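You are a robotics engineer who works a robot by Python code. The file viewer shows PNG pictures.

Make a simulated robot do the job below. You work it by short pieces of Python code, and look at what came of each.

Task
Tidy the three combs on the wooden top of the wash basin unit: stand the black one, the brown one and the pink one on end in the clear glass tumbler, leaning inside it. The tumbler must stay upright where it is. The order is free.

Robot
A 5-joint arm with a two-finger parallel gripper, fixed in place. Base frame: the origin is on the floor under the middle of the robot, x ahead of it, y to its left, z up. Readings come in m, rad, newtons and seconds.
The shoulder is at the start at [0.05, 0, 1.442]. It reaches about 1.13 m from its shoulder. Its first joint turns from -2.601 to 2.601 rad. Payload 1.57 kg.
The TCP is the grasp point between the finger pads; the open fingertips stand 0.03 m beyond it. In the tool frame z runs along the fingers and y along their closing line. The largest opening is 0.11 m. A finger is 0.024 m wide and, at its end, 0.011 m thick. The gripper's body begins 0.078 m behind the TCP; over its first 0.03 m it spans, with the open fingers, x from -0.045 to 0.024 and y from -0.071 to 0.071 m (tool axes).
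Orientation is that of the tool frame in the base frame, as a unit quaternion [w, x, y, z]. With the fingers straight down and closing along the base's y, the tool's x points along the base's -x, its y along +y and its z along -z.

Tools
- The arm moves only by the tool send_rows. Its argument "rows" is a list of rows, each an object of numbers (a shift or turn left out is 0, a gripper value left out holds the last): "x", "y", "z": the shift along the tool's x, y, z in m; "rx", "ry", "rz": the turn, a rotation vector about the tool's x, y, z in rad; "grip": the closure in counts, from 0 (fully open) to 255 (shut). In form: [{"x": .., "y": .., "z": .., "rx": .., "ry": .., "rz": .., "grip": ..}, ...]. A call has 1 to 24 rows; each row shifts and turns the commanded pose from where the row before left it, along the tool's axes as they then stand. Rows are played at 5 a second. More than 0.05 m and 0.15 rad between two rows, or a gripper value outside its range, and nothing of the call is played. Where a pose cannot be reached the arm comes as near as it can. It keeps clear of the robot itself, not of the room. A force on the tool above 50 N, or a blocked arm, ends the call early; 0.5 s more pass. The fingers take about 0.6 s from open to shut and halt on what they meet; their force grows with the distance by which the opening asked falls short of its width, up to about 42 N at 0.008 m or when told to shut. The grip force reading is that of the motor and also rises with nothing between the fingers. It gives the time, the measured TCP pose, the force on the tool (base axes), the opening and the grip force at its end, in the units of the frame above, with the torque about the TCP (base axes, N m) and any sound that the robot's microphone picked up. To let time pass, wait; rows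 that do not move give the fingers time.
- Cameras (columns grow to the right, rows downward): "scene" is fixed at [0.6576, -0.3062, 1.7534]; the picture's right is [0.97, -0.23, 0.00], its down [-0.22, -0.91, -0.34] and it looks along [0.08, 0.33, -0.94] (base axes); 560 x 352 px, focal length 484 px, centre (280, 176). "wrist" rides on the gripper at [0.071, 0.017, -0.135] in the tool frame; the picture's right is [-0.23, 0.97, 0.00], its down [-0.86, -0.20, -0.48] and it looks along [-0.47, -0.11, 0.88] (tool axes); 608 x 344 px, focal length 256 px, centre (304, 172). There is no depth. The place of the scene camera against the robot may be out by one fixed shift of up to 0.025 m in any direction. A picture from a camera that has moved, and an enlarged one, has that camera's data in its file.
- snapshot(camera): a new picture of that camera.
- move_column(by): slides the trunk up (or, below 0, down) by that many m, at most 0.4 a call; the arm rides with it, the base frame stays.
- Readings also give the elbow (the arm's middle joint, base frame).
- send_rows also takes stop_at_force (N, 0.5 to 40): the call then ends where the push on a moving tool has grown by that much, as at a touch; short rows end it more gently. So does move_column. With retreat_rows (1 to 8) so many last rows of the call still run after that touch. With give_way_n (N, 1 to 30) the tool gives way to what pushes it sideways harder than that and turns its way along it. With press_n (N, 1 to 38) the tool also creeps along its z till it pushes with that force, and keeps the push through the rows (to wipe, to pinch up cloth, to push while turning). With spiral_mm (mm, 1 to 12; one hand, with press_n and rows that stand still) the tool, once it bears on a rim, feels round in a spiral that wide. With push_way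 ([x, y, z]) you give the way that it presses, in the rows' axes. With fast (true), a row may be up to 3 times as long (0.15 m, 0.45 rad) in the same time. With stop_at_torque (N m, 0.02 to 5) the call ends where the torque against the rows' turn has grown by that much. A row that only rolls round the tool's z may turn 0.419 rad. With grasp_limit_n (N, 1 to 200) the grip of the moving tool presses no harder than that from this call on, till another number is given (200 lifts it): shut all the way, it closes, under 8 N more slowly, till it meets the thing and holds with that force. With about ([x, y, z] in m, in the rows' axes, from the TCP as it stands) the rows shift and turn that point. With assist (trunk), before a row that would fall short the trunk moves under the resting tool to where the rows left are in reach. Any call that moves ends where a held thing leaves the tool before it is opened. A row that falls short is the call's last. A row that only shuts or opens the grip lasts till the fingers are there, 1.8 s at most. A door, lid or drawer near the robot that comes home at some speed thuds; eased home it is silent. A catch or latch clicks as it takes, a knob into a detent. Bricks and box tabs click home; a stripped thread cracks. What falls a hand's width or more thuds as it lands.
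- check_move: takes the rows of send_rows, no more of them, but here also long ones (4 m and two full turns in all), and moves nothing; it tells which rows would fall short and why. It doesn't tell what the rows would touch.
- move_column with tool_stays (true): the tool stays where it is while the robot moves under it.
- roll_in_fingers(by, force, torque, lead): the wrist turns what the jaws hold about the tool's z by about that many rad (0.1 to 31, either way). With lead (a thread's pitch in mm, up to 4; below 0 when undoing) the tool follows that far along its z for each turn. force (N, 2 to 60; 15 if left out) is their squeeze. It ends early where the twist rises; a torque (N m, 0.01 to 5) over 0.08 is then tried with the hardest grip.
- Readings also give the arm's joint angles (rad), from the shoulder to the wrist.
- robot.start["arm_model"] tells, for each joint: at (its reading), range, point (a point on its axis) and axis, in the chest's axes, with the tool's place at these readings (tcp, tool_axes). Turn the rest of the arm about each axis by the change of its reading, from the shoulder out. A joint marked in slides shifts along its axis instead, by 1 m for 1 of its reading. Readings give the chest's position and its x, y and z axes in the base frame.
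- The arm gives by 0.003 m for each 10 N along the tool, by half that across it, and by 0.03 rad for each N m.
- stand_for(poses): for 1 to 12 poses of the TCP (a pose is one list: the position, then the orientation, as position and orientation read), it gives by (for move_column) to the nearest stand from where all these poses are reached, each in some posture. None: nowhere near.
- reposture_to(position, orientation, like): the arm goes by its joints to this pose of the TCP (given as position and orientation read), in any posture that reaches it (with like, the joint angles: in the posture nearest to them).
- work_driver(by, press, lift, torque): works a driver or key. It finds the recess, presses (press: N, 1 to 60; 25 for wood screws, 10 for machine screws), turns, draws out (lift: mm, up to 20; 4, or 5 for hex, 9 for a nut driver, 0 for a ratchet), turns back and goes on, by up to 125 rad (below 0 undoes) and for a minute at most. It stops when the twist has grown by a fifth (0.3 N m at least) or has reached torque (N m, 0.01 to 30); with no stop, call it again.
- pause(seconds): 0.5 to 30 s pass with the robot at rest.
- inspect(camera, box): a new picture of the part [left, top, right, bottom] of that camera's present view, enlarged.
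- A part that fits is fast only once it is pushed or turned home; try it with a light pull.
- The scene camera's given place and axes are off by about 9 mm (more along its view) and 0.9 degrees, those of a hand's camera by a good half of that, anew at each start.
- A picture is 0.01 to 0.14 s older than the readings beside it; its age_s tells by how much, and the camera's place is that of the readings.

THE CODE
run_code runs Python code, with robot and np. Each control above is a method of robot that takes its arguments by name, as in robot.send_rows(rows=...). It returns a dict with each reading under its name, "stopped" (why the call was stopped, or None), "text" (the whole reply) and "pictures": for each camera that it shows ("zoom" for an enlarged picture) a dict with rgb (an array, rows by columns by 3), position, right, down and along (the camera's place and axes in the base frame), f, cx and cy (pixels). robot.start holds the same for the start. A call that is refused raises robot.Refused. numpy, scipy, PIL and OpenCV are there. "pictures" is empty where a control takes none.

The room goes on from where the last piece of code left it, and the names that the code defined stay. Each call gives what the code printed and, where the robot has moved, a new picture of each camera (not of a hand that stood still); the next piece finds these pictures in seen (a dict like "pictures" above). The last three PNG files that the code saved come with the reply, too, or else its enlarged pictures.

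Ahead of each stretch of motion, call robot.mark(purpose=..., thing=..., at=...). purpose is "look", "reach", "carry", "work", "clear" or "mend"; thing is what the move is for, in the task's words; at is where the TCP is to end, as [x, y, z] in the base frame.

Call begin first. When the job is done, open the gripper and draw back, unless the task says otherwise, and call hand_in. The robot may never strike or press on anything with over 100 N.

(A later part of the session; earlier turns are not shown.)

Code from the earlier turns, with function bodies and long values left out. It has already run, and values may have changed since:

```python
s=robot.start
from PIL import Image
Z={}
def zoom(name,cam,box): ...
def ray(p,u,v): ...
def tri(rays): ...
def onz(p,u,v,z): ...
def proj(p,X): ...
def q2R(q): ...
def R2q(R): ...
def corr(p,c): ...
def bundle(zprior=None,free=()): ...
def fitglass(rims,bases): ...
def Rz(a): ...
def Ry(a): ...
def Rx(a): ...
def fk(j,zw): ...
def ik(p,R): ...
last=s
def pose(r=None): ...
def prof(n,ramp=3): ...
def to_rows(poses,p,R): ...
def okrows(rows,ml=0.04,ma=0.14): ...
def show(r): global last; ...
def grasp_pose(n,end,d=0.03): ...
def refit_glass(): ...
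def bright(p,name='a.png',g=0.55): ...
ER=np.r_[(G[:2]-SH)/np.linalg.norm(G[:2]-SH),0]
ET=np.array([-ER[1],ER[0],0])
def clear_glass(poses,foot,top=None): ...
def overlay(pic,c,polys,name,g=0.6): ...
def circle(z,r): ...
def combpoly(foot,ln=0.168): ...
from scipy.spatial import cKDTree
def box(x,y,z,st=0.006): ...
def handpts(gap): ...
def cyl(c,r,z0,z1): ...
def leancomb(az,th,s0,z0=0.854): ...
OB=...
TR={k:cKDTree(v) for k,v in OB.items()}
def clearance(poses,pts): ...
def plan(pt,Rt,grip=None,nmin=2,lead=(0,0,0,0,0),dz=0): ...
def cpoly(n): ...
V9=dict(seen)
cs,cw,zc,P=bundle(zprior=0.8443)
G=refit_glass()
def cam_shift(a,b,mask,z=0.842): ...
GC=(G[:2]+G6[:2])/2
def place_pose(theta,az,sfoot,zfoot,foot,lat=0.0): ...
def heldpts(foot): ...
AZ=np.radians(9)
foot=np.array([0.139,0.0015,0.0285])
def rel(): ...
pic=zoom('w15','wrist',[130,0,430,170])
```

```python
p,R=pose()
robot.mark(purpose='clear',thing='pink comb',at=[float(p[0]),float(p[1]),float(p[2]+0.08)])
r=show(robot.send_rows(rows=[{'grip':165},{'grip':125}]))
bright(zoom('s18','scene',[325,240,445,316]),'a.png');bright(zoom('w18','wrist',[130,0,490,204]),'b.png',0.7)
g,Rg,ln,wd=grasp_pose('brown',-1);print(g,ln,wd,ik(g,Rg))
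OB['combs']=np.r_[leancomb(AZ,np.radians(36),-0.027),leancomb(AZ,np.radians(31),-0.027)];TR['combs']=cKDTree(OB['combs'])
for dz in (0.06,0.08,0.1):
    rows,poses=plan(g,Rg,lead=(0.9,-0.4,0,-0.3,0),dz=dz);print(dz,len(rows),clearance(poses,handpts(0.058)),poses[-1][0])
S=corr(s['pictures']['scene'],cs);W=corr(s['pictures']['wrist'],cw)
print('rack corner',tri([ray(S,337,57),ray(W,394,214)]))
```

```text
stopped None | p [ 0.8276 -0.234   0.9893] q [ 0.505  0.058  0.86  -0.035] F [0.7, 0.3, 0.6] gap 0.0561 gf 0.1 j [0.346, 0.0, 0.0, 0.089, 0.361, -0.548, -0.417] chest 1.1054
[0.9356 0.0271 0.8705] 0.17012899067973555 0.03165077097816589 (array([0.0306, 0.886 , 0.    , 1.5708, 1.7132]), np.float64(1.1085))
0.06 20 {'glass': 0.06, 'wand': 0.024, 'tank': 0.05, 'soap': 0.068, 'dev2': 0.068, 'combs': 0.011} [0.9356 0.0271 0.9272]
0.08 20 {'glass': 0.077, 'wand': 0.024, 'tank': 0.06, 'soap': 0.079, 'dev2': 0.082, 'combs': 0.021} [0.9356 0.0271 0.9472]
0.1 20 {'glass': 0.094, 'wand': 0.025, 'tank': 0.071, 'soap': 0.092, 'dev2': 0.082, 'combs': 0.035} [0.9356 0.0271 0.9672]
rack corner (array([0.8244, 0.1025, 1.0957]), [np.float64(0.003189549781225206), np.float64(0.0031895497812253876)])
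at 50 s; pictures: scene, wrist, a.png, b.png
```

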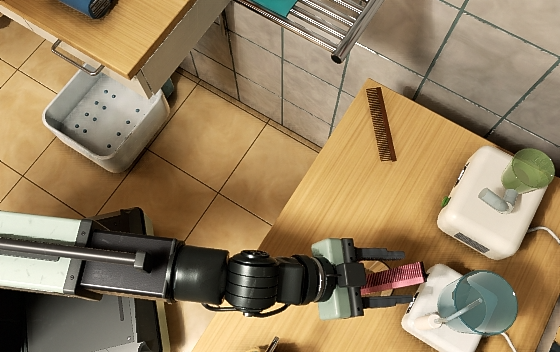

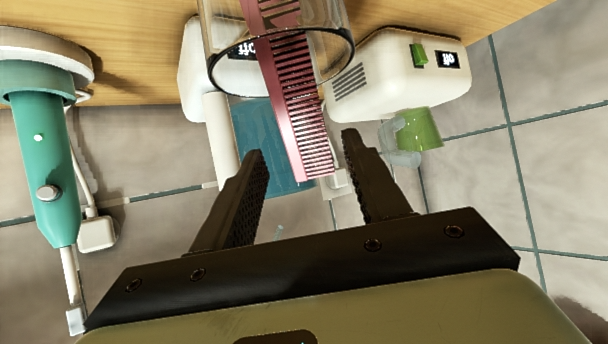

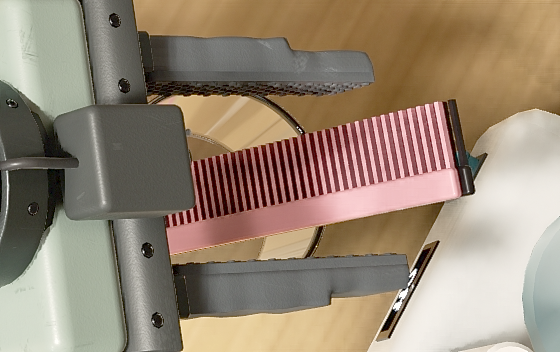

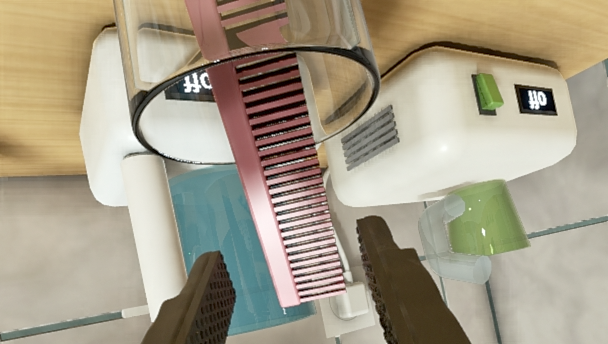

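```python
bright(zoom('s_rack','scene',[220,0,400,100]),'a.png',0.8)
im=Image.fromarray(s['pictures']['wrist']['rgb']).crop((358,0,608,344)).resize((750,1032),Image.LANCZOS);im.save('b.png')
print(tri([ray(S,287,17),ray(W,480,160)]))
```

```text
(array([0.7655, 0.1921, 1.1025]), [np.float64(0.0010344006972994161), np.float64(0.00103440069729916)])
at 50 s; pictures: a.png, b.png
```

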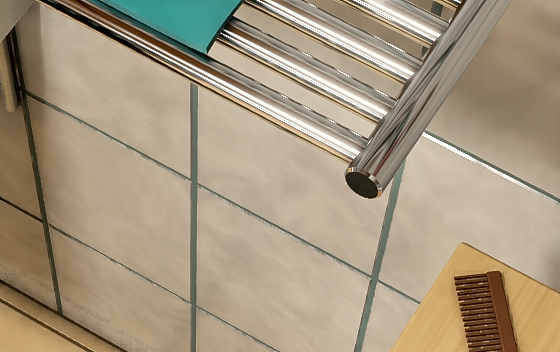

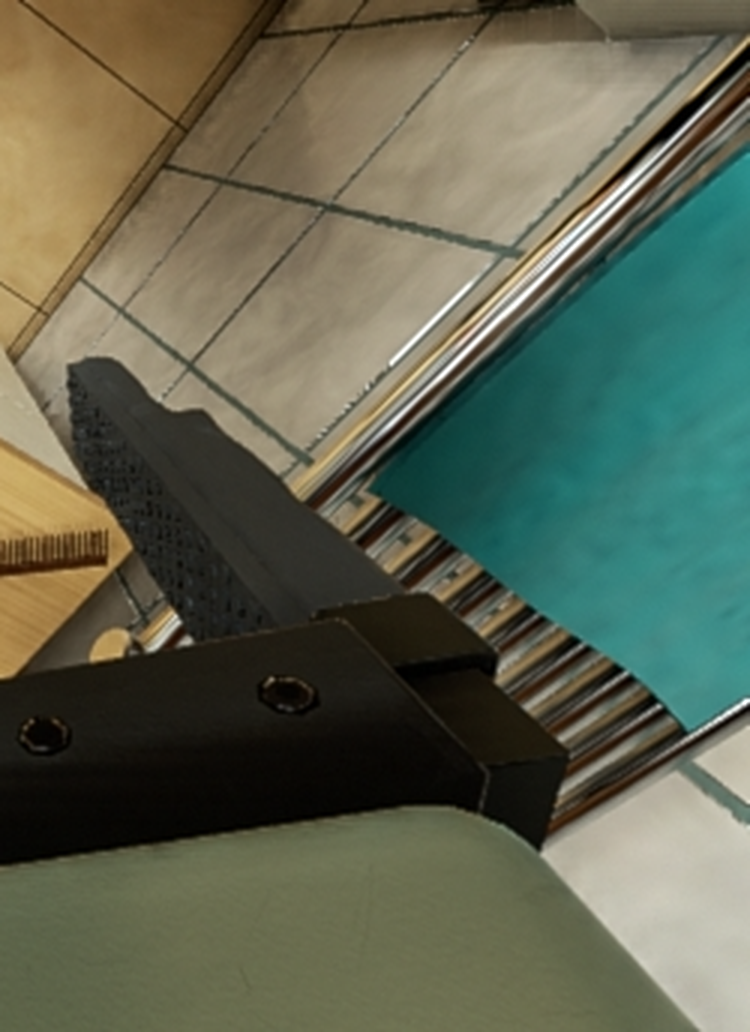

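```python
RC,e=tri([ray(corr(Z['s_rack'],cs),362,183),ray(W,394.7,216)]);print(RC,e)
sr=corr(Z['s_rack'],cs)
A=onz(sr,490,0,RC[2]);B=onz(sr,90,0,RC[2]);B0=onz(sr,360,150,RC[2]);print(A,B,B0)
d1=(A-RC)/np.linalg.norm(A-RC);d2=(B-B0)/np.linalg.norm(B-B0);print(d1,d2)
OB['rack']=np.array([RC+d1*a+d2*b+[0,0,c] for a in np.linspace(0,0.3,50) for b in np.linspace(-0.011,0.4,60) for c in (-0.011,0,0.011)]);TR['rack']=cKDTree(OB['rack'])
Image.fromarray(V9['scene']['rgb']).crop((0,40,480,240)).resize((1440,600),Image.LANCZOS).point(lambda v:int(255*(v/255)**0.55)).save('a.png')
S9=corr(V9['scene'],cs)
for uv in [(240,96),(340,80),(100,117),(30,121),(100,198),(360,148)]:
    out=[]
    for a in (0.03,0.035,0.04,0.05):
        X=onz(S9,*uv,1.167+(a if uv[1]<140 else -a));q=Rz(0.042)@(X-[0.05,0,0]);out.append(q[:2].round(3))
    print(uv,out)
```

```text
[0.8233 0.1005 1.0982] [np.float64(0.0008046722662786194), np.float64(0.000804672266278586)]
[0.9201 0.1942 1.0982] [0.7132 0.2442 1.0982] [0.828  0.1205 1.0982]
[0.7187 0.6953 0.    ] [-0.6802  0.733   0.    ]
(240, 96) [array([0.608, 0.043]), array([0.608, 0.04 ]), array([0.608, 0.037]), array([0.608, 0.032])]
(340, 80) [array([0.742, 0.041]), array([0.74 , 0.038]), array([0.739, 0.035]), array([0.737, 0.03 ])]
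(100, 117) [array([0.426, 0.047]), array([0.428, 0.045]), array([0.429, 0.042]), array([0.433, 0.036])]
(30, 121) [array([0.337, 0.059]), array([0.34 , 0.056]), array([0.342, 0.053]), array([0.347, 0.047])]
(100, 198) [array([ 0.399, -0.04 ]), array([ 0.397, -0.038]), array([ 0.396, -0.036]), array([ 0.392, -0.032])]
(360, 148) [array([ 0.759, -0.036]), array([ 0.76 , -0.034]), array([ 0.761, -0.032]), array([ 0.764, -0.028])]
at 50 s; pictures: a.png
```

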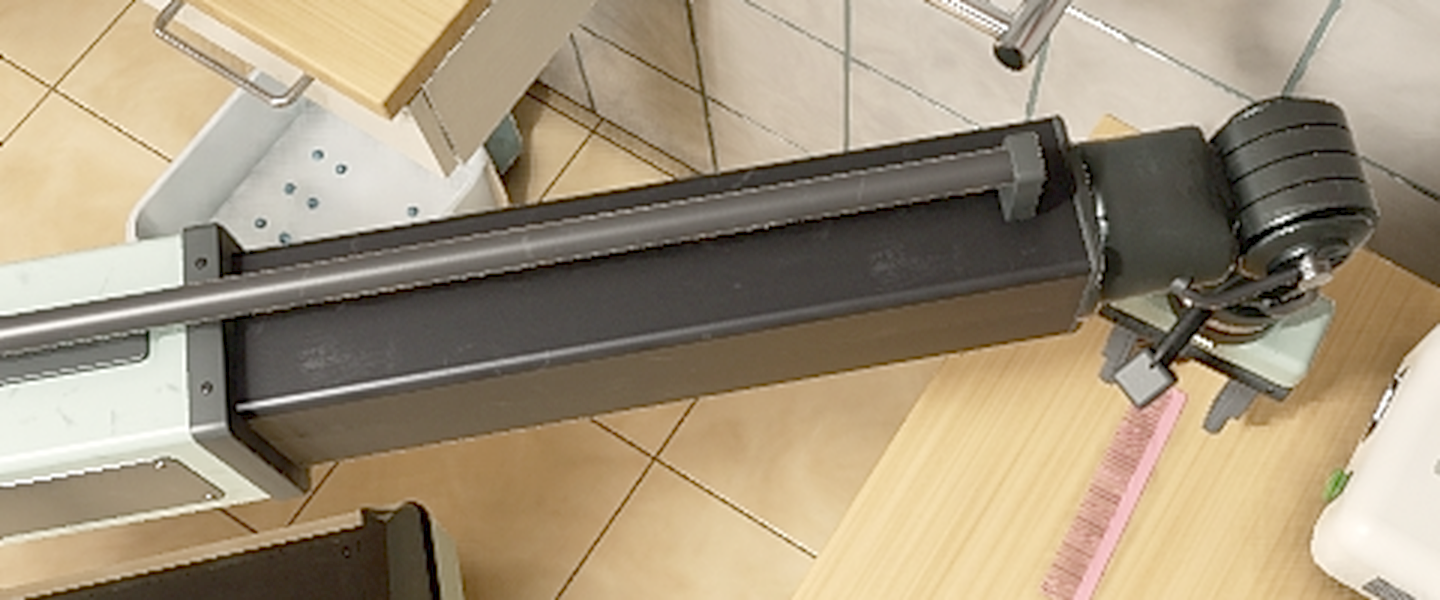

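```python
bright(zoom('s_cab','scene',[40,0,300,163]),'a.png',0.8)
wa,wb=onz(S,190,78,0),onz(S,320,152,0);nw=np.cross(wb-wa,[0,0,1]);nw/=np.linalg.norm(nw);print(wa,wb,nw,nw@wa)
for uv in [(215,18),(222,10)]:
    o,d=ray(S,*uv);X=o+d*((wa-o)@nw)/(d@nw);print(X,onz(S,152,97,X[2]))
def armpts(p,R):
    j,zw=ik(p,R);return box((0.3,j[1]+0.04),(-.038,.038),(-.038,.038),0.012)@Rz(j[0]).T+[0.05,0,zw]
def armclear(poses): return round(float(min(TR['rack'].query(armpts(p,R))[0].min() for p,R in poses)),3)
def handpts(gap):
    h=gap/2
    return np.r_[box((-.012,.012),(h,h+.018),(-.078,.03)),box((-.012,.012),(-h-.018,-h),(-.078,.03)),box((-.026,.026),(-.075,.075),(-.15,-.078),.012),box((-.05,0),(-.025,.025),(-.15,-.078),.012),box((.03,.09),(-.0,.035),(-.17,-.12),.01)]
g,Rg,ln,wd=grasp_pose('brown',-1,0.028);print(g)
for dz in (0.09,0.1):
  for lead in [(0.9,-0.4,0,-0.3,0),(0.5,-0.2,0,-0.1,0.3),(0.3,0,0,0,0.5)]:
    rows,poses=plan(g,Rg,lead=lead,dz=dz);ex=poses+[(g+[0,0,h],Rg) for h in np.linspace(0,0.14,8)]
    print(dz,lead,len(rows),clearance(ex,handpts(0.056)),armclear(ex))
```

```text
[0.5105 0.8147 0.    ] [0.95   0.3687 0.    ] [-0.7122 -0.702   0.    ] -0.9354360824603366
[0.6597 0.6633 0.5359] [0.435  0.4407 0.5359]
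[0.6838 0.6388 0.5958] [0.4451 0.4046 0.5958]
[0.9354 0.0251 0.8705]
0.09 (0.9, -0.4, 0, -0.3, 0) 20 {'glass': 0.086, 'wand': 0.025, 'tank': 0.066, 'soap': 0.103, 'dev2': 0.051, 'combs': 0.027, 'rack': 0.007} 0.032
0.09 (0.5, -0.2, 0, -0.1, 0.3) 20 {'glass': 0.071, 'wand': 0.024, 'tank': 0.058, 'soap': 0.102, 'dev2': 0.051, 'combs': 0.015, 'rack': 0.035} 0.032
0.09 (0.3, 0, 0, 0, 0.5) 23 {'glass': 0.065, 'wand': 0.023, 'tank': 0.051, 'soap': 0.101, 'dev2': 0.051, 'combs': 0.01, 'rack': 0.047} 0.032
0.1 (0.9, -0.4, 0, -0.3, 0) 20 {'glass': 0.094, 'wand': 0.025, 'tank': 0.071, 'soap': 0.109, 'dev2': 0.051, 'combs': 0.035, 'rack': 0.009} 0.032
0.1 (0.5, -0.2, 0, -0.1, 0.3) 20 {'glass': 0.08, 'wand': 0.024, 'tank': 0.063, 'soap': 0.109, 'dev2': 0.051, 'combs': 0.024, 'rack': 0.036} 0.032
0.1 (0.3, 0, 0, 0, 0.5) 23 {'glass': 0.073, 'wand': 0.023, 'tank': 0.055, 'soap': 0.108, 'dev2': 0.051, 'combs': 0.016, 'rack': 0.047} 0.032
at 50 s; pictures: a.png
```

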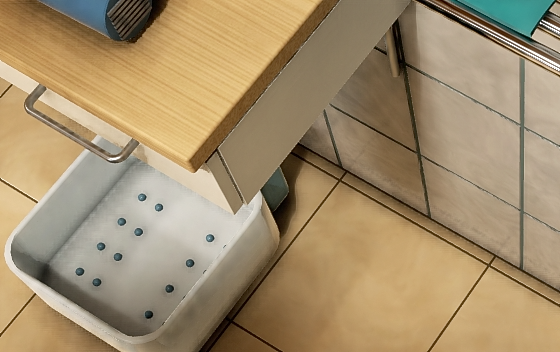

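```python
import itertools
hp=handpts(0.056)[::2];res=[]
for lead in itertools.product((0.3,0.5),(-0.6,-0.3,0),(0,),(-0.6,-0.3,0),(0.3,0.45)):
    rows,poses=plan(g,Rg,lead=lead,dz=0.10);c=clearance(poses,hp)
    res.append((min(c['combs'],c['rack'],c['dev2'],c['tank']),lead,len(rows),c,round(max(p[0] for p,R in poses),3)))
for x in sorted(res,key=lambda x:-x[0])[:8]: print(x)
print(clearance([(pose()[0]+[0,0,h],pose()[1]) for h in np.linspace(0,0.1,8)],hp))
```

```text
(0.037, (0.5, -0.3, 0, -0.6, 0.3), 19, {'glass': 0.097, 'wand': 0.025, 'tank': 0.065, 'soap': 0.11, 'dev2': 0.067, 'combs': 0.037, 'rack': 0.039}, np.float64(0.938))
(0.037, (0.5, 0, 0, -0.6, 0.3), 19, {'glass': 0.102, 'wand': 0.024, 'tank': 0.058, 'soap': 0.11, 'dev2': 0.057, 'combs': 0.037, 'rack': 0.047}, np.float64(0.953))
(0.036, (0.5, 0, 0, -0.6, 0.45), 21, {'glass': 0.101, 'wand': 0.024, 'tank': 0.058, 'soap': 0.11, 'dev2': 0.055, 'combs': 0.036, 'rack': 0.047}, np.float64(0.953))
(0.035, (0.5, -0.3, 0, -0.6, 0.45), 21, {'glass': 0.096, 'wand': 0.025, 'tank': 0.065, 'soap': 0.11, 'dev2': 0.065, 'combs': 0.035, 'rack': 0.042}, np.float64(0.938))
(0.034, (0.3, 0, 0, -0.6, 0.3), 19, {'glass': 0.099, 'wand': 0.024, 'tank': 0.054, 'soap': 0.11, 'dev2': 0.048, 'combs': 0.034, 'rack': 0.047}, np.float64(0.953))
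(0.033, (0.5, -0.6, 0, -0.6, 0.45), 21, {'glass': 0.092, 'wand': 0.026, 'tank': 0.072, 'soap': 0.11, 'dev2': 0.074, 'combs': 0.036, 'rack': 0.033}, np.float64(0.935))
(0.032, (0.3, -0.6, 0, -0.6, 0.3), 19, {'glass': 0.088, 'wand': 0.026, 'tank': 0.069, 'soap': 0.11, 'dev2': 0.067, 'combs': 0.032, 'rack': 0.041}, np.float64(0.935))
(0.032, (0.3, -0.3, 0, -0.6, 0.3), 19, {'glass': 0.093, 'wand': 0.025, 'tank': 0.061, 'soap': 0.11, 'dev2': 0.057, 'combs': 0.032, 'rack': 0.047}, np.float64(0.938))
{'glass': 0.031, 'wand': 0.023, 'tank': 0.046, 'soap': 0.054, 'dev2': 0.136, 'combs': 0.008, 'rack': 0.25}
at 50 s; pictures: none, as the robot has not moved
```

```python
tip,e=tri([ray(S,480,300),ray(corr(Z['w14'],cw),212,163)]);print(tip,e)
OB['tip']=np.array([tip+(np.array([0.877,-0.309,1.08])-tip)*t for t in np.linspace(0,1,10)]);TR['tip']=cKDTree(OB['tip'])
lead=(0.5,-0.3,0,-0.6,0.3)
rows,poses=plan(g,Rg,lead=lead,dz=0.10);c=clearance(poses,hp);print(c)
if c['tip']>0.02:
    V18=dict(seen)
    r=show(robot.move_column(by=0.10))
    rows,poses=plan(g,Rg,lead=lead,nmin=20)
    c=robot.check_move(rows=rows);print(c['text'])
    if r['stopped'] is None and 'fall short:' not in c['text']:
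        robot.mark(purpose='reach',thing='brown comb',at=[float(v) for v in g])
        r=show(robot.send_rows(rows=rows))
    pic=zoom('w19','wrist',[180,30,410,160]);overlay(pic,cw,[(cpoly('brown'),(0,0,255))],'a.png')
    bright(zoom('s19','scene',[325,240,445,316]),'b.png')
```

```text
[ 0.9338 -0.2981  1.04  ] [np.float64(0.0018066104586583762), np.float64(0.0018066104586583552)]
{'glass': 0.097, 'wand': 0.025, 'tank': 0.065, 'soap': 0.11, 'dev2': 0.067, 'combs': 0.037, 'rack': 0.039, 'tip': 0.039}
stopped None | p [ 0.8276 -0.2334  1.0897] q [ 0.505  0.058  0.86  -0.035] F [-0.4, 0.3, 0.1] gap 0.0561 gf 0.0 j [0.346, 0.0, 0.0, 0.087, 0.361, -0.548, -0.417] chest 1.2059
every row is in reach
stopped None | p [0.9355 0.0263 0.9674] q [ 0.     0.746  0.666 -0.003] F [0.2, -0.1, 0.8] gap 0.0561 gf 0.1 j [-0.031, 0.0, 0.0, 0.367, -0.003, -1.574, 1.712] chest 1.2059
at 56 s; pictures: scene, wrist, a.png, b.png
```

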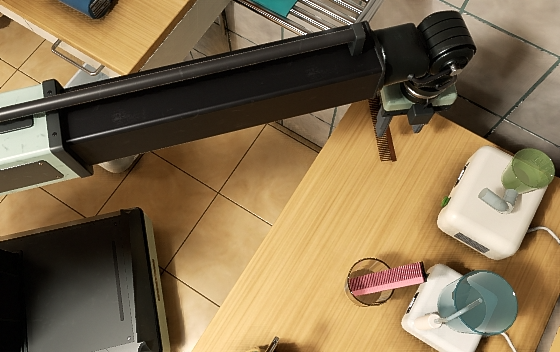

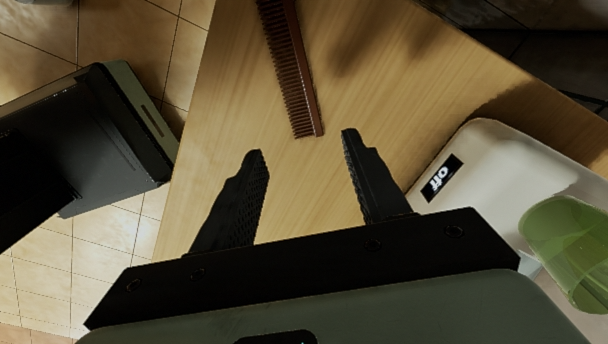

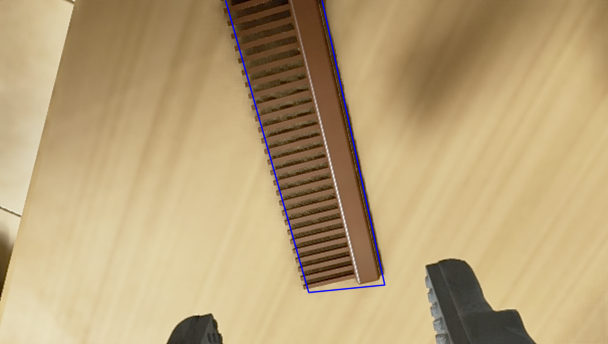

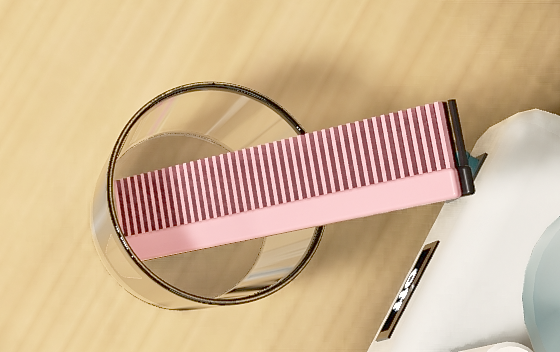

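```python
p,R=pose()
for uv in [(226,0),(307,289),(321,0),(379,280)]:
    print(R.T@(onz(corr(Z['w19'],cw),*uv,zc)-p))
r=show(robot.move_column(by=float(1.119-last['chest position'][2])))
if r['stopped'] is None:
    r=show(robot.move_column(by=float(1.1097-last['chest position'][2]),stop_at_force=3))
bright(zoom('w20','wrist',[220,110,390,206]))
print(r['text'])
```

```text
[ 0.0845 -0.015   0.1233]
[-0.0229 -0.0151  0.1238]
[0.0768 0.016  0.1232]
[-0.0262  0.0145  0.1237]
stopped None | p [0.9347 0.0261 0.8794] q [ 0.001  0.745  0.667 -0.001] F [0.3, 0.3, 0.2] gap 0.0561 gf 0.1 j [-0.03, 0.0, 0.0, 0.367, -0.003, -1.573, 1.71] chest 1.1186
stopped None | p [0.9347 0.0247 0.8703] q [ 0.001  0.745  0.667 -0.001] F [0.5, -0.3, 0.1] gap 0.0561 gf 0.0 j [-0.03, 0.0, 0.0, 0.367, -0.003, -1.573, 1.71] chest 1.1098
t: 59.0
position: [0.9347, 0.0247, 0.8703]
orientation: [0.001, 0.745, 0.667, -0.001]
wrist_force: [0.5, -0.3, 0.1]
torque: [-0.01, -0.01, 0.01]
finger_gap: 0.0561
grasp_force: 0.0
joint angles: [-0.03, 0.0, 0.0, 0.367, -0.003, -1.573, 1.71]
elbow: [0.8353, 0.0257, 1.1059]
trunk travel left (down, up): [-0.605, 0.365]
chest position: [0.0003, -0.0, 1.1098]
chest axes: [[1.0, 0.0, -0.0002], [0.0, 1.0, 0.0], [0.0002, 0.0, 1.0]]
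stops so far: 1, the hardest at 99 N
at 59 s; pictures: scene, wrist, a.png
```

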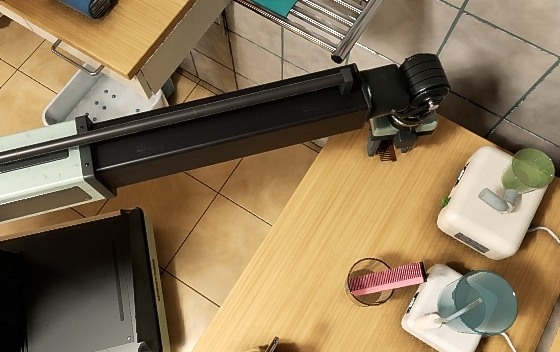

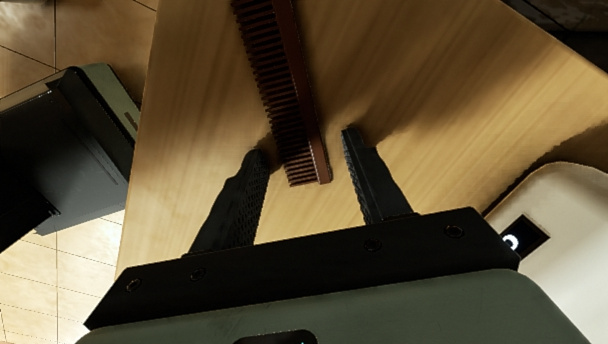

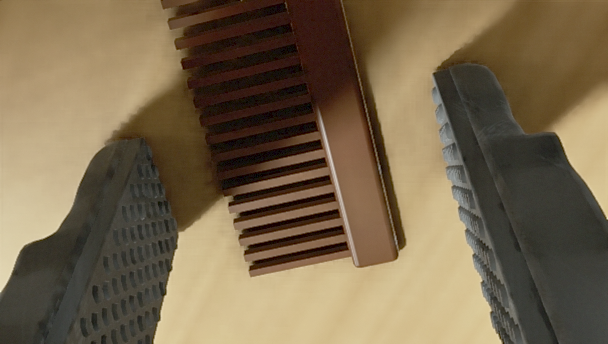

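```python
r=show(robot.send_rows(rows=[{'grip':148},{'grip':170},{'grip':255}],grasp_limit_n=15))
bright(zoom('w21','wrist',[130,0,490,204]))
s19=corr(Z['s19'],cs);w18=corr(Z['w18'],cw)
T=[tri([ray(s19,*a),ray(w18,*b)])[0] for a,b in [((463,197),(282,308)),((444,101),(345,293))]]
Ft=onz(s19,116,181,0.856)
for x in T+[Ft]:
    d=Rz(-AZ)@(x-np.r_[GC,0]);print(x,d@ER,d@ET)
d=T[1]-Ft;print('az',np.degrees(np.arctan2(d@ET,d@ER)),'lean',np.degrees(np.arctan2(np.hypot(d[0],d[1]),d[2])),np.linalg.norm(d))
p,R=pose();print(R.T@(onz(corr(Z['w20'],cw),378,264,zc)-p))
foot=np.array([0.1435,0.0,0.029])
pp,Rp=place_pose(np.radians(26),AZ,-0.0245,0.854,foot);print(pp,ik(pp,Rp),clearance([(pp,Rp)],handpts(0.058)))
hp2=np.r_[heldpts(foot),handpts(0.032)][::2]
for dz in (0.13,0.14,0.15):
  for lead in [(0,0,0,0,0),(-0.3,0,0,0.3,0),(-0.3,0,0,0.5,0.2),(-0.2,0,0,0.6,0)]:
    rows,poses=plan(pp,Rp,lead=lead,dz=dz);print(dz,lead,len(rows),clearance(poses,hp2))
```

```text
stopped None | p [0.9348 0.0253 0.8719] q [ 0.     0.745  0.667 -0.002] F [0.2, -0.3, 0.0] gap 0.0315 gf 12.9 j [-0.03, 0.0, 0.0, 0.367, -0.003, -1.573, 1.71] chest 1.1093
[ 0.8773 -0.2548  0.9957] 0.06994783784550435 -0.01710195943766467
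[ 0.8815 -0.2233  0.995 ] 0.06998113523307371 0.01473245639162126
[ 0.7884 -0.2106  0.856 ] -0.023981782874785938 0.014992810230017382
az 8.841244415929403 lean 34.06493094345347 0.16775201028999054
[-0.0282  0.0124  0.0282]
[ 0.8224 -0.2303  0.9957] (array([-0.3459,  0.5957,  0.4093,  0.4982, -0.4587]), np.float64(1.100022041836614)) {'glass': 0.038, 'wand': 0.027, 'tank': 0.051, 'soap': 0.049, 'dev2': 0.142, 'combs': 0.015, 'rack': 0.25, 'tip': 0.091}
0.13 (0, 0, 0, 0, 0) 18 {'glass': 0.044, 'wand': 0.047, 'tank': 0.083, 'soap': 0.136, 'dev2': 0.072, 'combs': 0.056, 'rack': 0.05, 'tip': 0.064}
0.13 (-0.3, 0, 0, 0.3, 0) 20 {'glass': 0.049, 'wand': 0.048, 'tank': 0.092, 'soap': 0.136, 'dev2': 0.075, 'combs': 0.057, 'rack': 0.049, 'tip': 0.065}
0.13 (-0.3, 0, 0, 0.5, 0.2) 23 {'glass': 0.049, 'wand': 0.047, 'tank': 0.093, 'soap': 0.136, 'dev2': 0.072, 'combs': 0.053, 'rack': 0.049, 'tip': 0.064}
0.13 (-0.2, 0, 0, 0.6, 0) 21 {'glass': 0.053, 'wand': 0.047, 'tank': 0.091, 'soap': 0.136, 'dev2': 0.068, 'combs': 0.054, 'rack': 0.049, 'tip': 0.064}
0.14 (0, 0, 0, 0, 0) 18 {'glass': 0.054, 'wand': 0.052, 'tank': 0.089, 'soap': 0.142, 'dev2': 0.079, 'combs': 0.064, 'rack': 0.05, 'tip': 0.069}
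0.14 (-0.3, 0, 0, 0.3, 0) 20 {'glass': 0.059, 'wand': 0.052, 'tank': 0.099, 'soap': 0.142, 'dev2': 0.081, 'combs': 0.063, 'rack': 0.049, 'tip': 0.069}
0.14 (-0.3, 0, 0, 0.5, 0.2) 23 {'glass': 0.058, 'wand': 0.052, 'tank': 0.1, 'soap': 0.142, 'dev2': 0.079, 'combs': 0.058, 'rack': 0.049, 'tip': 0.069}
0.14 (-0.2, 0, 0, 0.6, 0) 21 {'glass': 0.062, 'wand': 0.052, 'tank': 0.098, 'soap': 0.142, 'dev2': 0.074, 'combs': 0.059, 'rack': 0.049, 'tip': 0.069}
0.15 (0, 0, 0, 0, 0) 18 {'glass': 0.064, 'wand': 0.057, 'tank': 0.095, 'soap': 0.143, 'dev2': 0.085, 'combs': 0.069, 'rack': 0.05, 'tip': 0.074}
0.15 (-0.3, 0, 0, 0.3, 0) 20 {'glass': 0.069, 'wand': 0.058, 'tank': 0.106, 'soap': 0.143, 'dev2': 0.088, 'combs': 0.068, 'rack': 0.048, 'tip': 0.075}
0.15 (-0.3, 0, 0, 0.5, 0.2) 23 {'glass': 0.068, 'wand': 0.058, 'tank': 0.107, 'soap': 0.143, 'dev2': 0.086, 'combs': 0.063, 'rack': 0.049, 'tip': 0.075}
0.15 (-0.2, 0, 0, 0.6, 0) 21 {'glass': 0.072, 'wand': 0.058, 'tank': 0.105, 'soap': 0.143, 'dev2': 0.082, 'combs': 0.065, 'rack': 0.049, 'tip': 0.075}
at 62 s; pictures: scene, wrist, a.png
```

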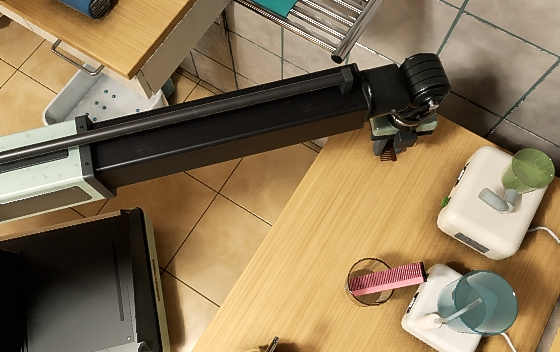

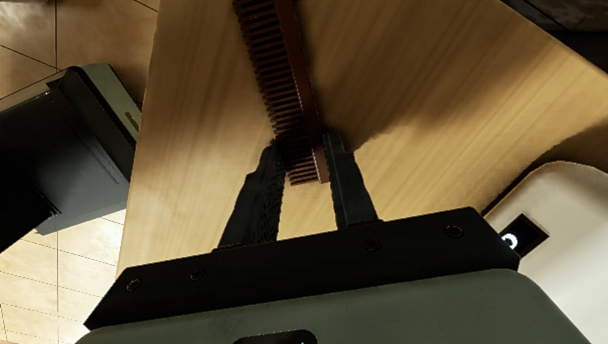

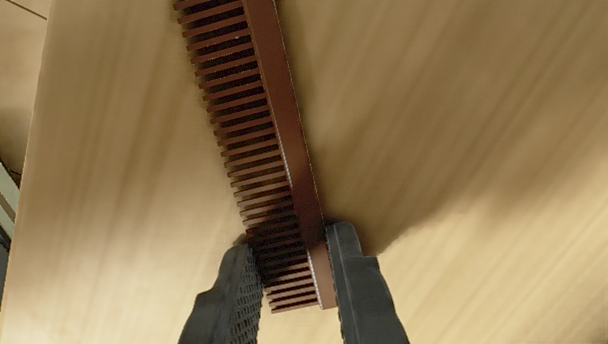

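```python
foot=np.array([0.141,0.0,0.029])
pp,Rp=place_pose(np.radians(27),AZ,-0.0245,0.854,foot)
robot.mark(purpose='carry',thing='brown comb',at=[float(v) for v in pp])
r=show(robot.move_column(by=0.13))
bright(zoom('w22','wrist',[130,0,490,204]))
```

```text
stopped None | p [0.9358 0.0248 1.0021] q [ 0.     0.745  0.667 -0.002] F [0.4, -1.0, 0.3] gap 0.0315 gf 11.9 j [-0.03, 0.0, 0.0, 0.367, -0.003, -1.573, 1.71] chest 1.24
at 63 s; pictures: scene, wrist, a.png
```

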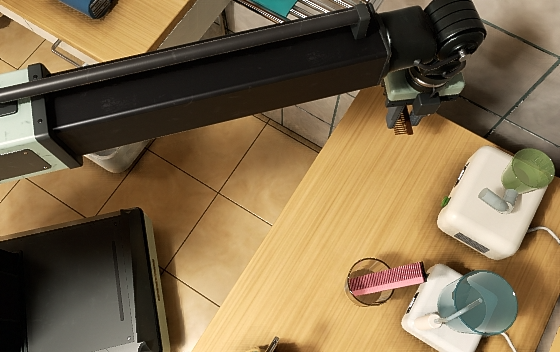

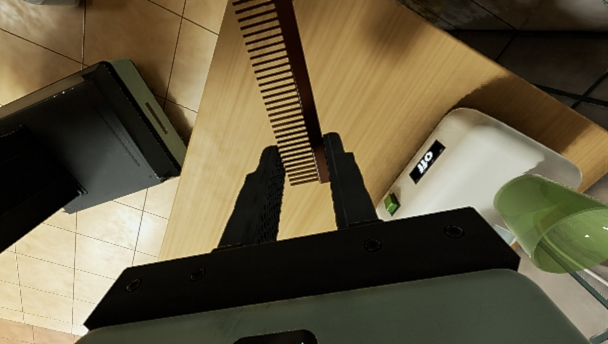

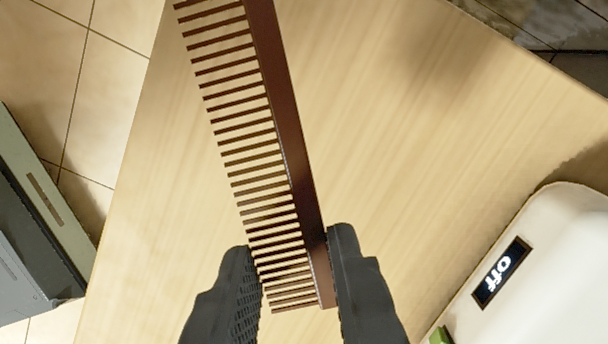

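```python
rows,poses=plan(pp,Rp,nmin=19);print(clearance(poses,hp2))
c=robot.check_move(rows=rows);print(c['text'],poses[-1][0],np.array(R2q(Rp)))
if 'fall short:' not in c['text']:
    r=show(robot.send_rows(rows=rows))
rel()
pic=zoom('s23','scene',[325,215,475,310])
overlay(pic,cs,[(combpoly(foot,0.169),(0,0,255)),(circle(G[2],G[3]),(0,255,0))],'a.png')
bright(zoom('w23','wrist',[130,0,490,204]),'b.png')
```

```text
{'glass': 0.042, 'wand': 0.045, 'tank': 0.081, 'soap': 0.135, 'dev2': 0.071, 'combs': 0.054, 'rack': 0.05, 'tip': 0.062}
every row is in reach [ 0.8238 -0.2304  1.132 ] [ 0.5213  0.0565  0.8508 -0.0346]
stopped None | p [ 0.8234 -0.2298  1.1314] q [ 0.522  0.058  0.85  -0.033] F [0.5, -0.2, 0.2] gap 0.0315 gf 12.3 j [0.346, 0.0, 0.0, 0.077, 0.398, -0.513, -0.445] chest 1.2402
foot [ 0.7859 -0.2241  0.9925] s -0.024722899419968445 lat 0.001223443509021146
at 68 s; pictures: scene, wrist, a.png, b.png
```

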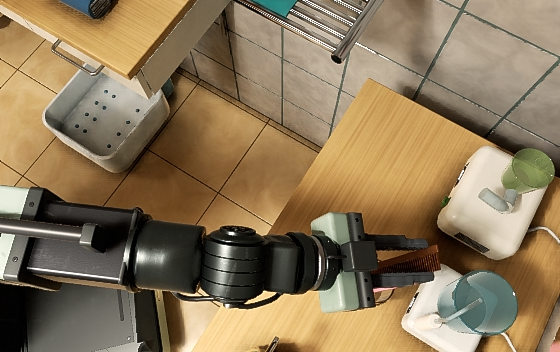

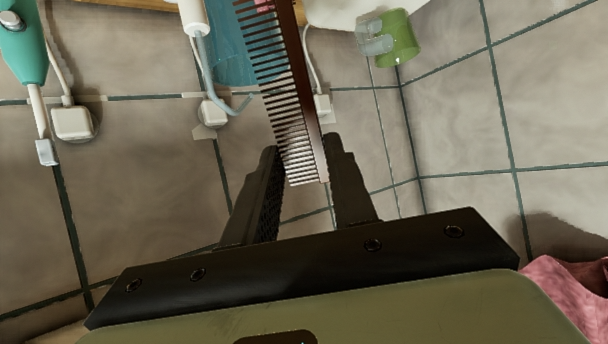

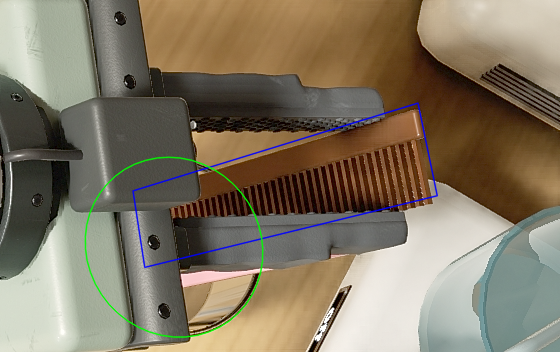

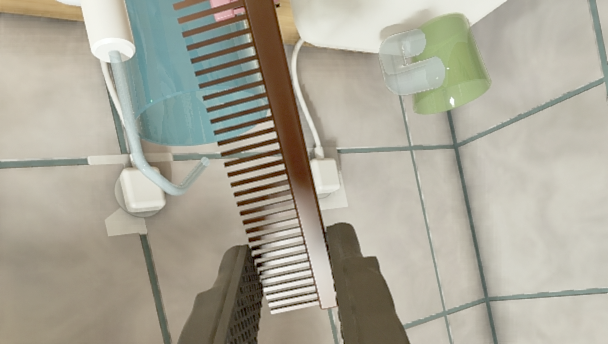

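```python
r=show(robot.move_column(by=-0.113));F=rel()
if r['stopped'] is None and np.linalg.norm(r['wrist_force'])<2.2:
    r=show(robot.move_column(by=float(0.8545-F[2]),stop_at_force=3));rel()
bright(zoom('w24','wrist',[130,0,490,204]),'b.png',0.6)
bright(zoom('s24','scene',[325,240,445,316]),'c.png')
```

```text
stopped None | p [ 0.8229 -0.2301  1.0185] q [ 0.522  0.058  0.85  -0.032] F [-0.5, -0.8, 0.6] gap 0.0315 gf 12.6 j [0.346, 0.0, 0.0, 0.077, 0.396, -0.513, -0.442] chest 1.1261
foot [ 0.7854 -0.2242  0.8796] s -0.025194868030264342 lat 0.001056526044288074
stopped None | p [ 0.8219 -0.2304  0.9957] q [ 0.523  0.058  0.849 -0.033] F [-0.1, 0.2, 0.4] gap 0.0315 gf 11.9 j [0.346, 0.0, 0.0, 0.077, 0.398, -0.511, -0.443] chest 1.1011
foot [ 0.7848 -0.2248  0.8567] s -0.02574879149931785 lat 0.0004575391996352245
at 72 s; pictures: scene, wrist, b.png, c.png
```

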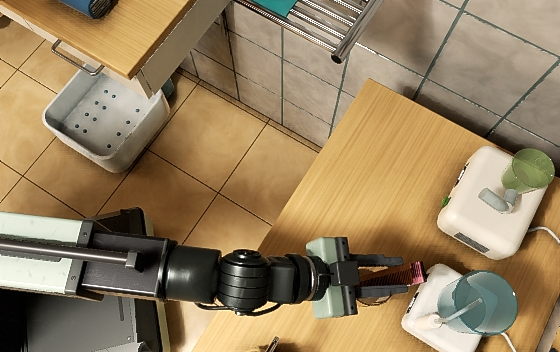

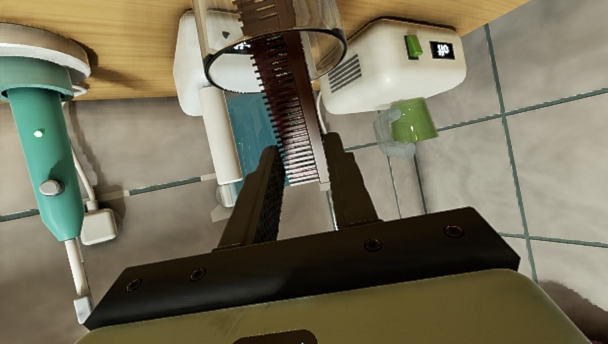

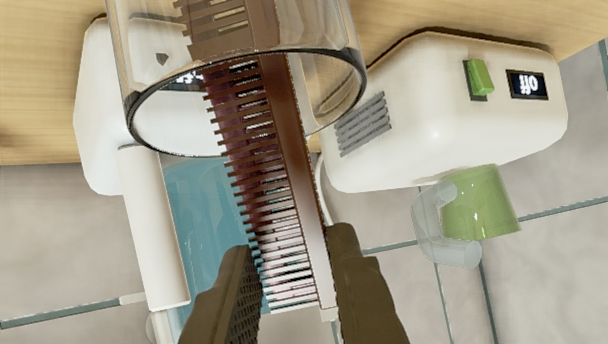

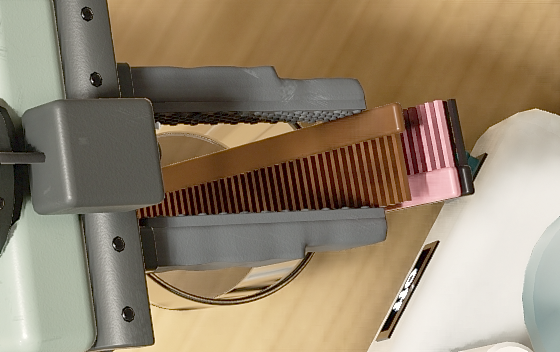

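```python
p,R=pose()
robot.mark(purpose='clear',thing='brown comb',at=[float(p[0]),float(p[1]),float(p[2]+0.12)])
r=show(robot.send_rows(rows=[{'grip':165},{'grip':125}]))
bright(zoom('s25','scene',[325,240,445,316]),'a.png');bright(zoom('w25','wrist',[130,0,490,204]),'b.png',0.6)
```

```text
stopped None | p [ 0.8222 -0.2301  0.9954] q [ 0.522  0.057  0.85  -0.034] F [0.2, 0.4, 0.2] gap 0.0561 gf 0.0 j [0.344, 0.0, 0.0, 0.077, 0.391, -0.511, -0.44] chest 1.1011
at 73 s; pictures: scene, wrist, a.png, b.png
```

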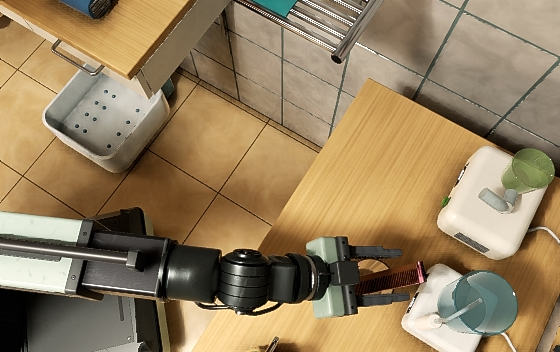

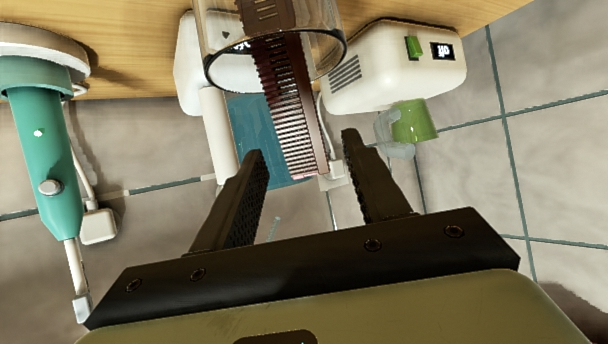

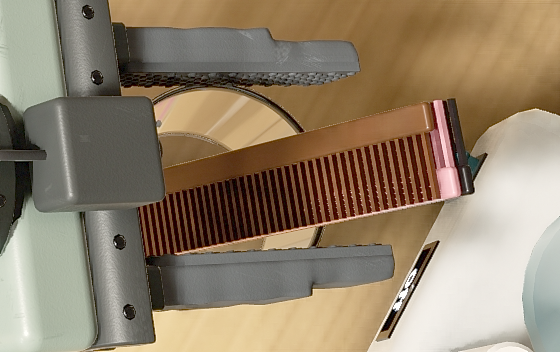

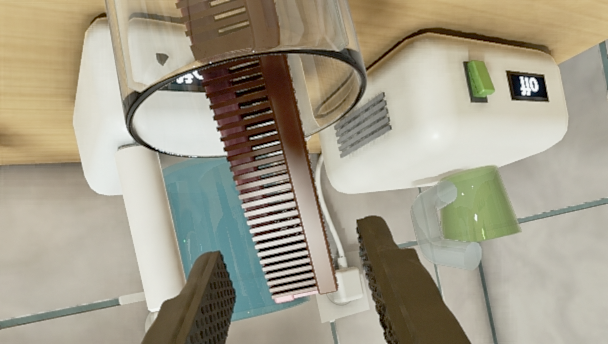

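```python
pe,Re=fk([-0.19,0.535,0.0,np.radians(42),0.0],1.24)
rows,poses=plan(pe,Re,dz=0.14,nmin=8);print(pe,clearance(poses,handpts(0.09)))
robot.mark(purpose='clear',thing='brown comb',at=[float(v) for v in pe])
r=show(robot.move_column(by=0.14))
rows,poses=plan(pe,Re,grip=(125,0),nmin=8)
c=robot.check_move(rows=rows);print(c['text'])
if 'fall short:' not in c['text']:
    r=show(robot.send_rows(rows=rows))
bright(zoom('s26','scene',[325,240,445,316]),'a.png')
bright(zoom('s27','scene',[240,130,560,352]),'b.png',0.9)
d=np.abs(robot.snapshot(camera='scene')['pictures']['scene']['rgb'].astype(int)-s['pictures']['scene']['rgb']).astype(np.uint8)
Image.fromarray(np.clip(d*2.0,0,255).astype(np.uint8)).save('c.png')
x,e=tri([ray(corr(Z['s25'],cs),428,103),ray(corr(Z['w25'],cw),336,291)]);print('brown top',x,e)
```

```text
[ 0.7491 -0.1344  1.0807] {'glass': 0.124, 'wand': 0.04, 'tank': 0.121, 'soap': 0.137, 'dev2': 0.213, 'combs': 0.105, 'rack': 0.176, 'tip': 0.056}
stopped None | p [ 0.8231 -0.2293  1.1351] q [ 0.522  0.057  0.85  -0.034] F [0.3, -0.3, 0.0] gap 0.0561 gf 0.1 j [0.344, 0.0, 0.0, 0.077, 0.393, -0.513, -0.442] chest 1.2432
every row is in reach
stopped None | p [ 0.7488 -0.1354  1.0834] q [ 0.405  0.085  0.91  -0.041] F [0.3, 0.3, -0.8] gap 0.1099 gf 0.0 j [0.19, 0.0, 0.0, 0.014, -0.002, -0.731, -0.003] chest 1.2408
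brown top [ 0.8746 -0.223   0.9996] [np.float64(0.0003940249719512855), np.float64(0.0003940249719513069)]
at 76 s; pictures: scene, wrist, a.png, b.png, c.png
```

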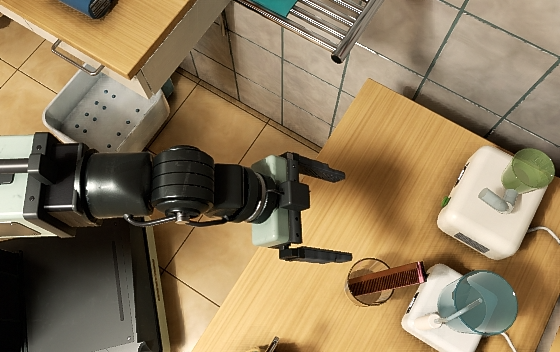

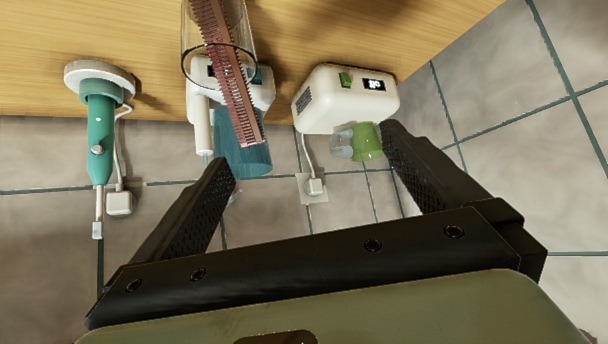

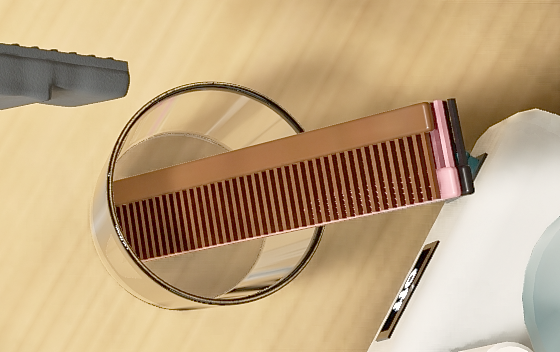

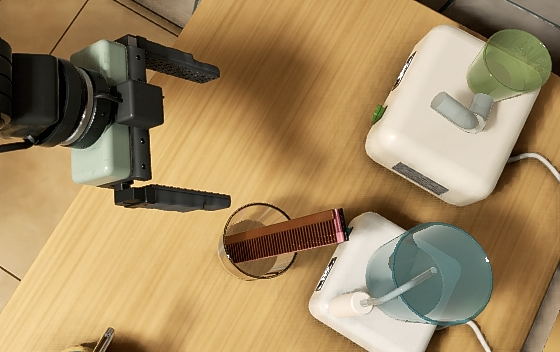

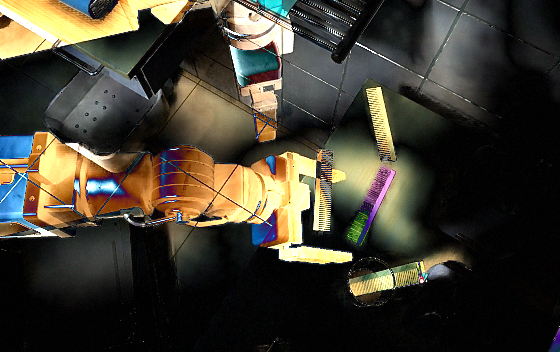

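Request:
hand_in()

```text
Handed in.
```

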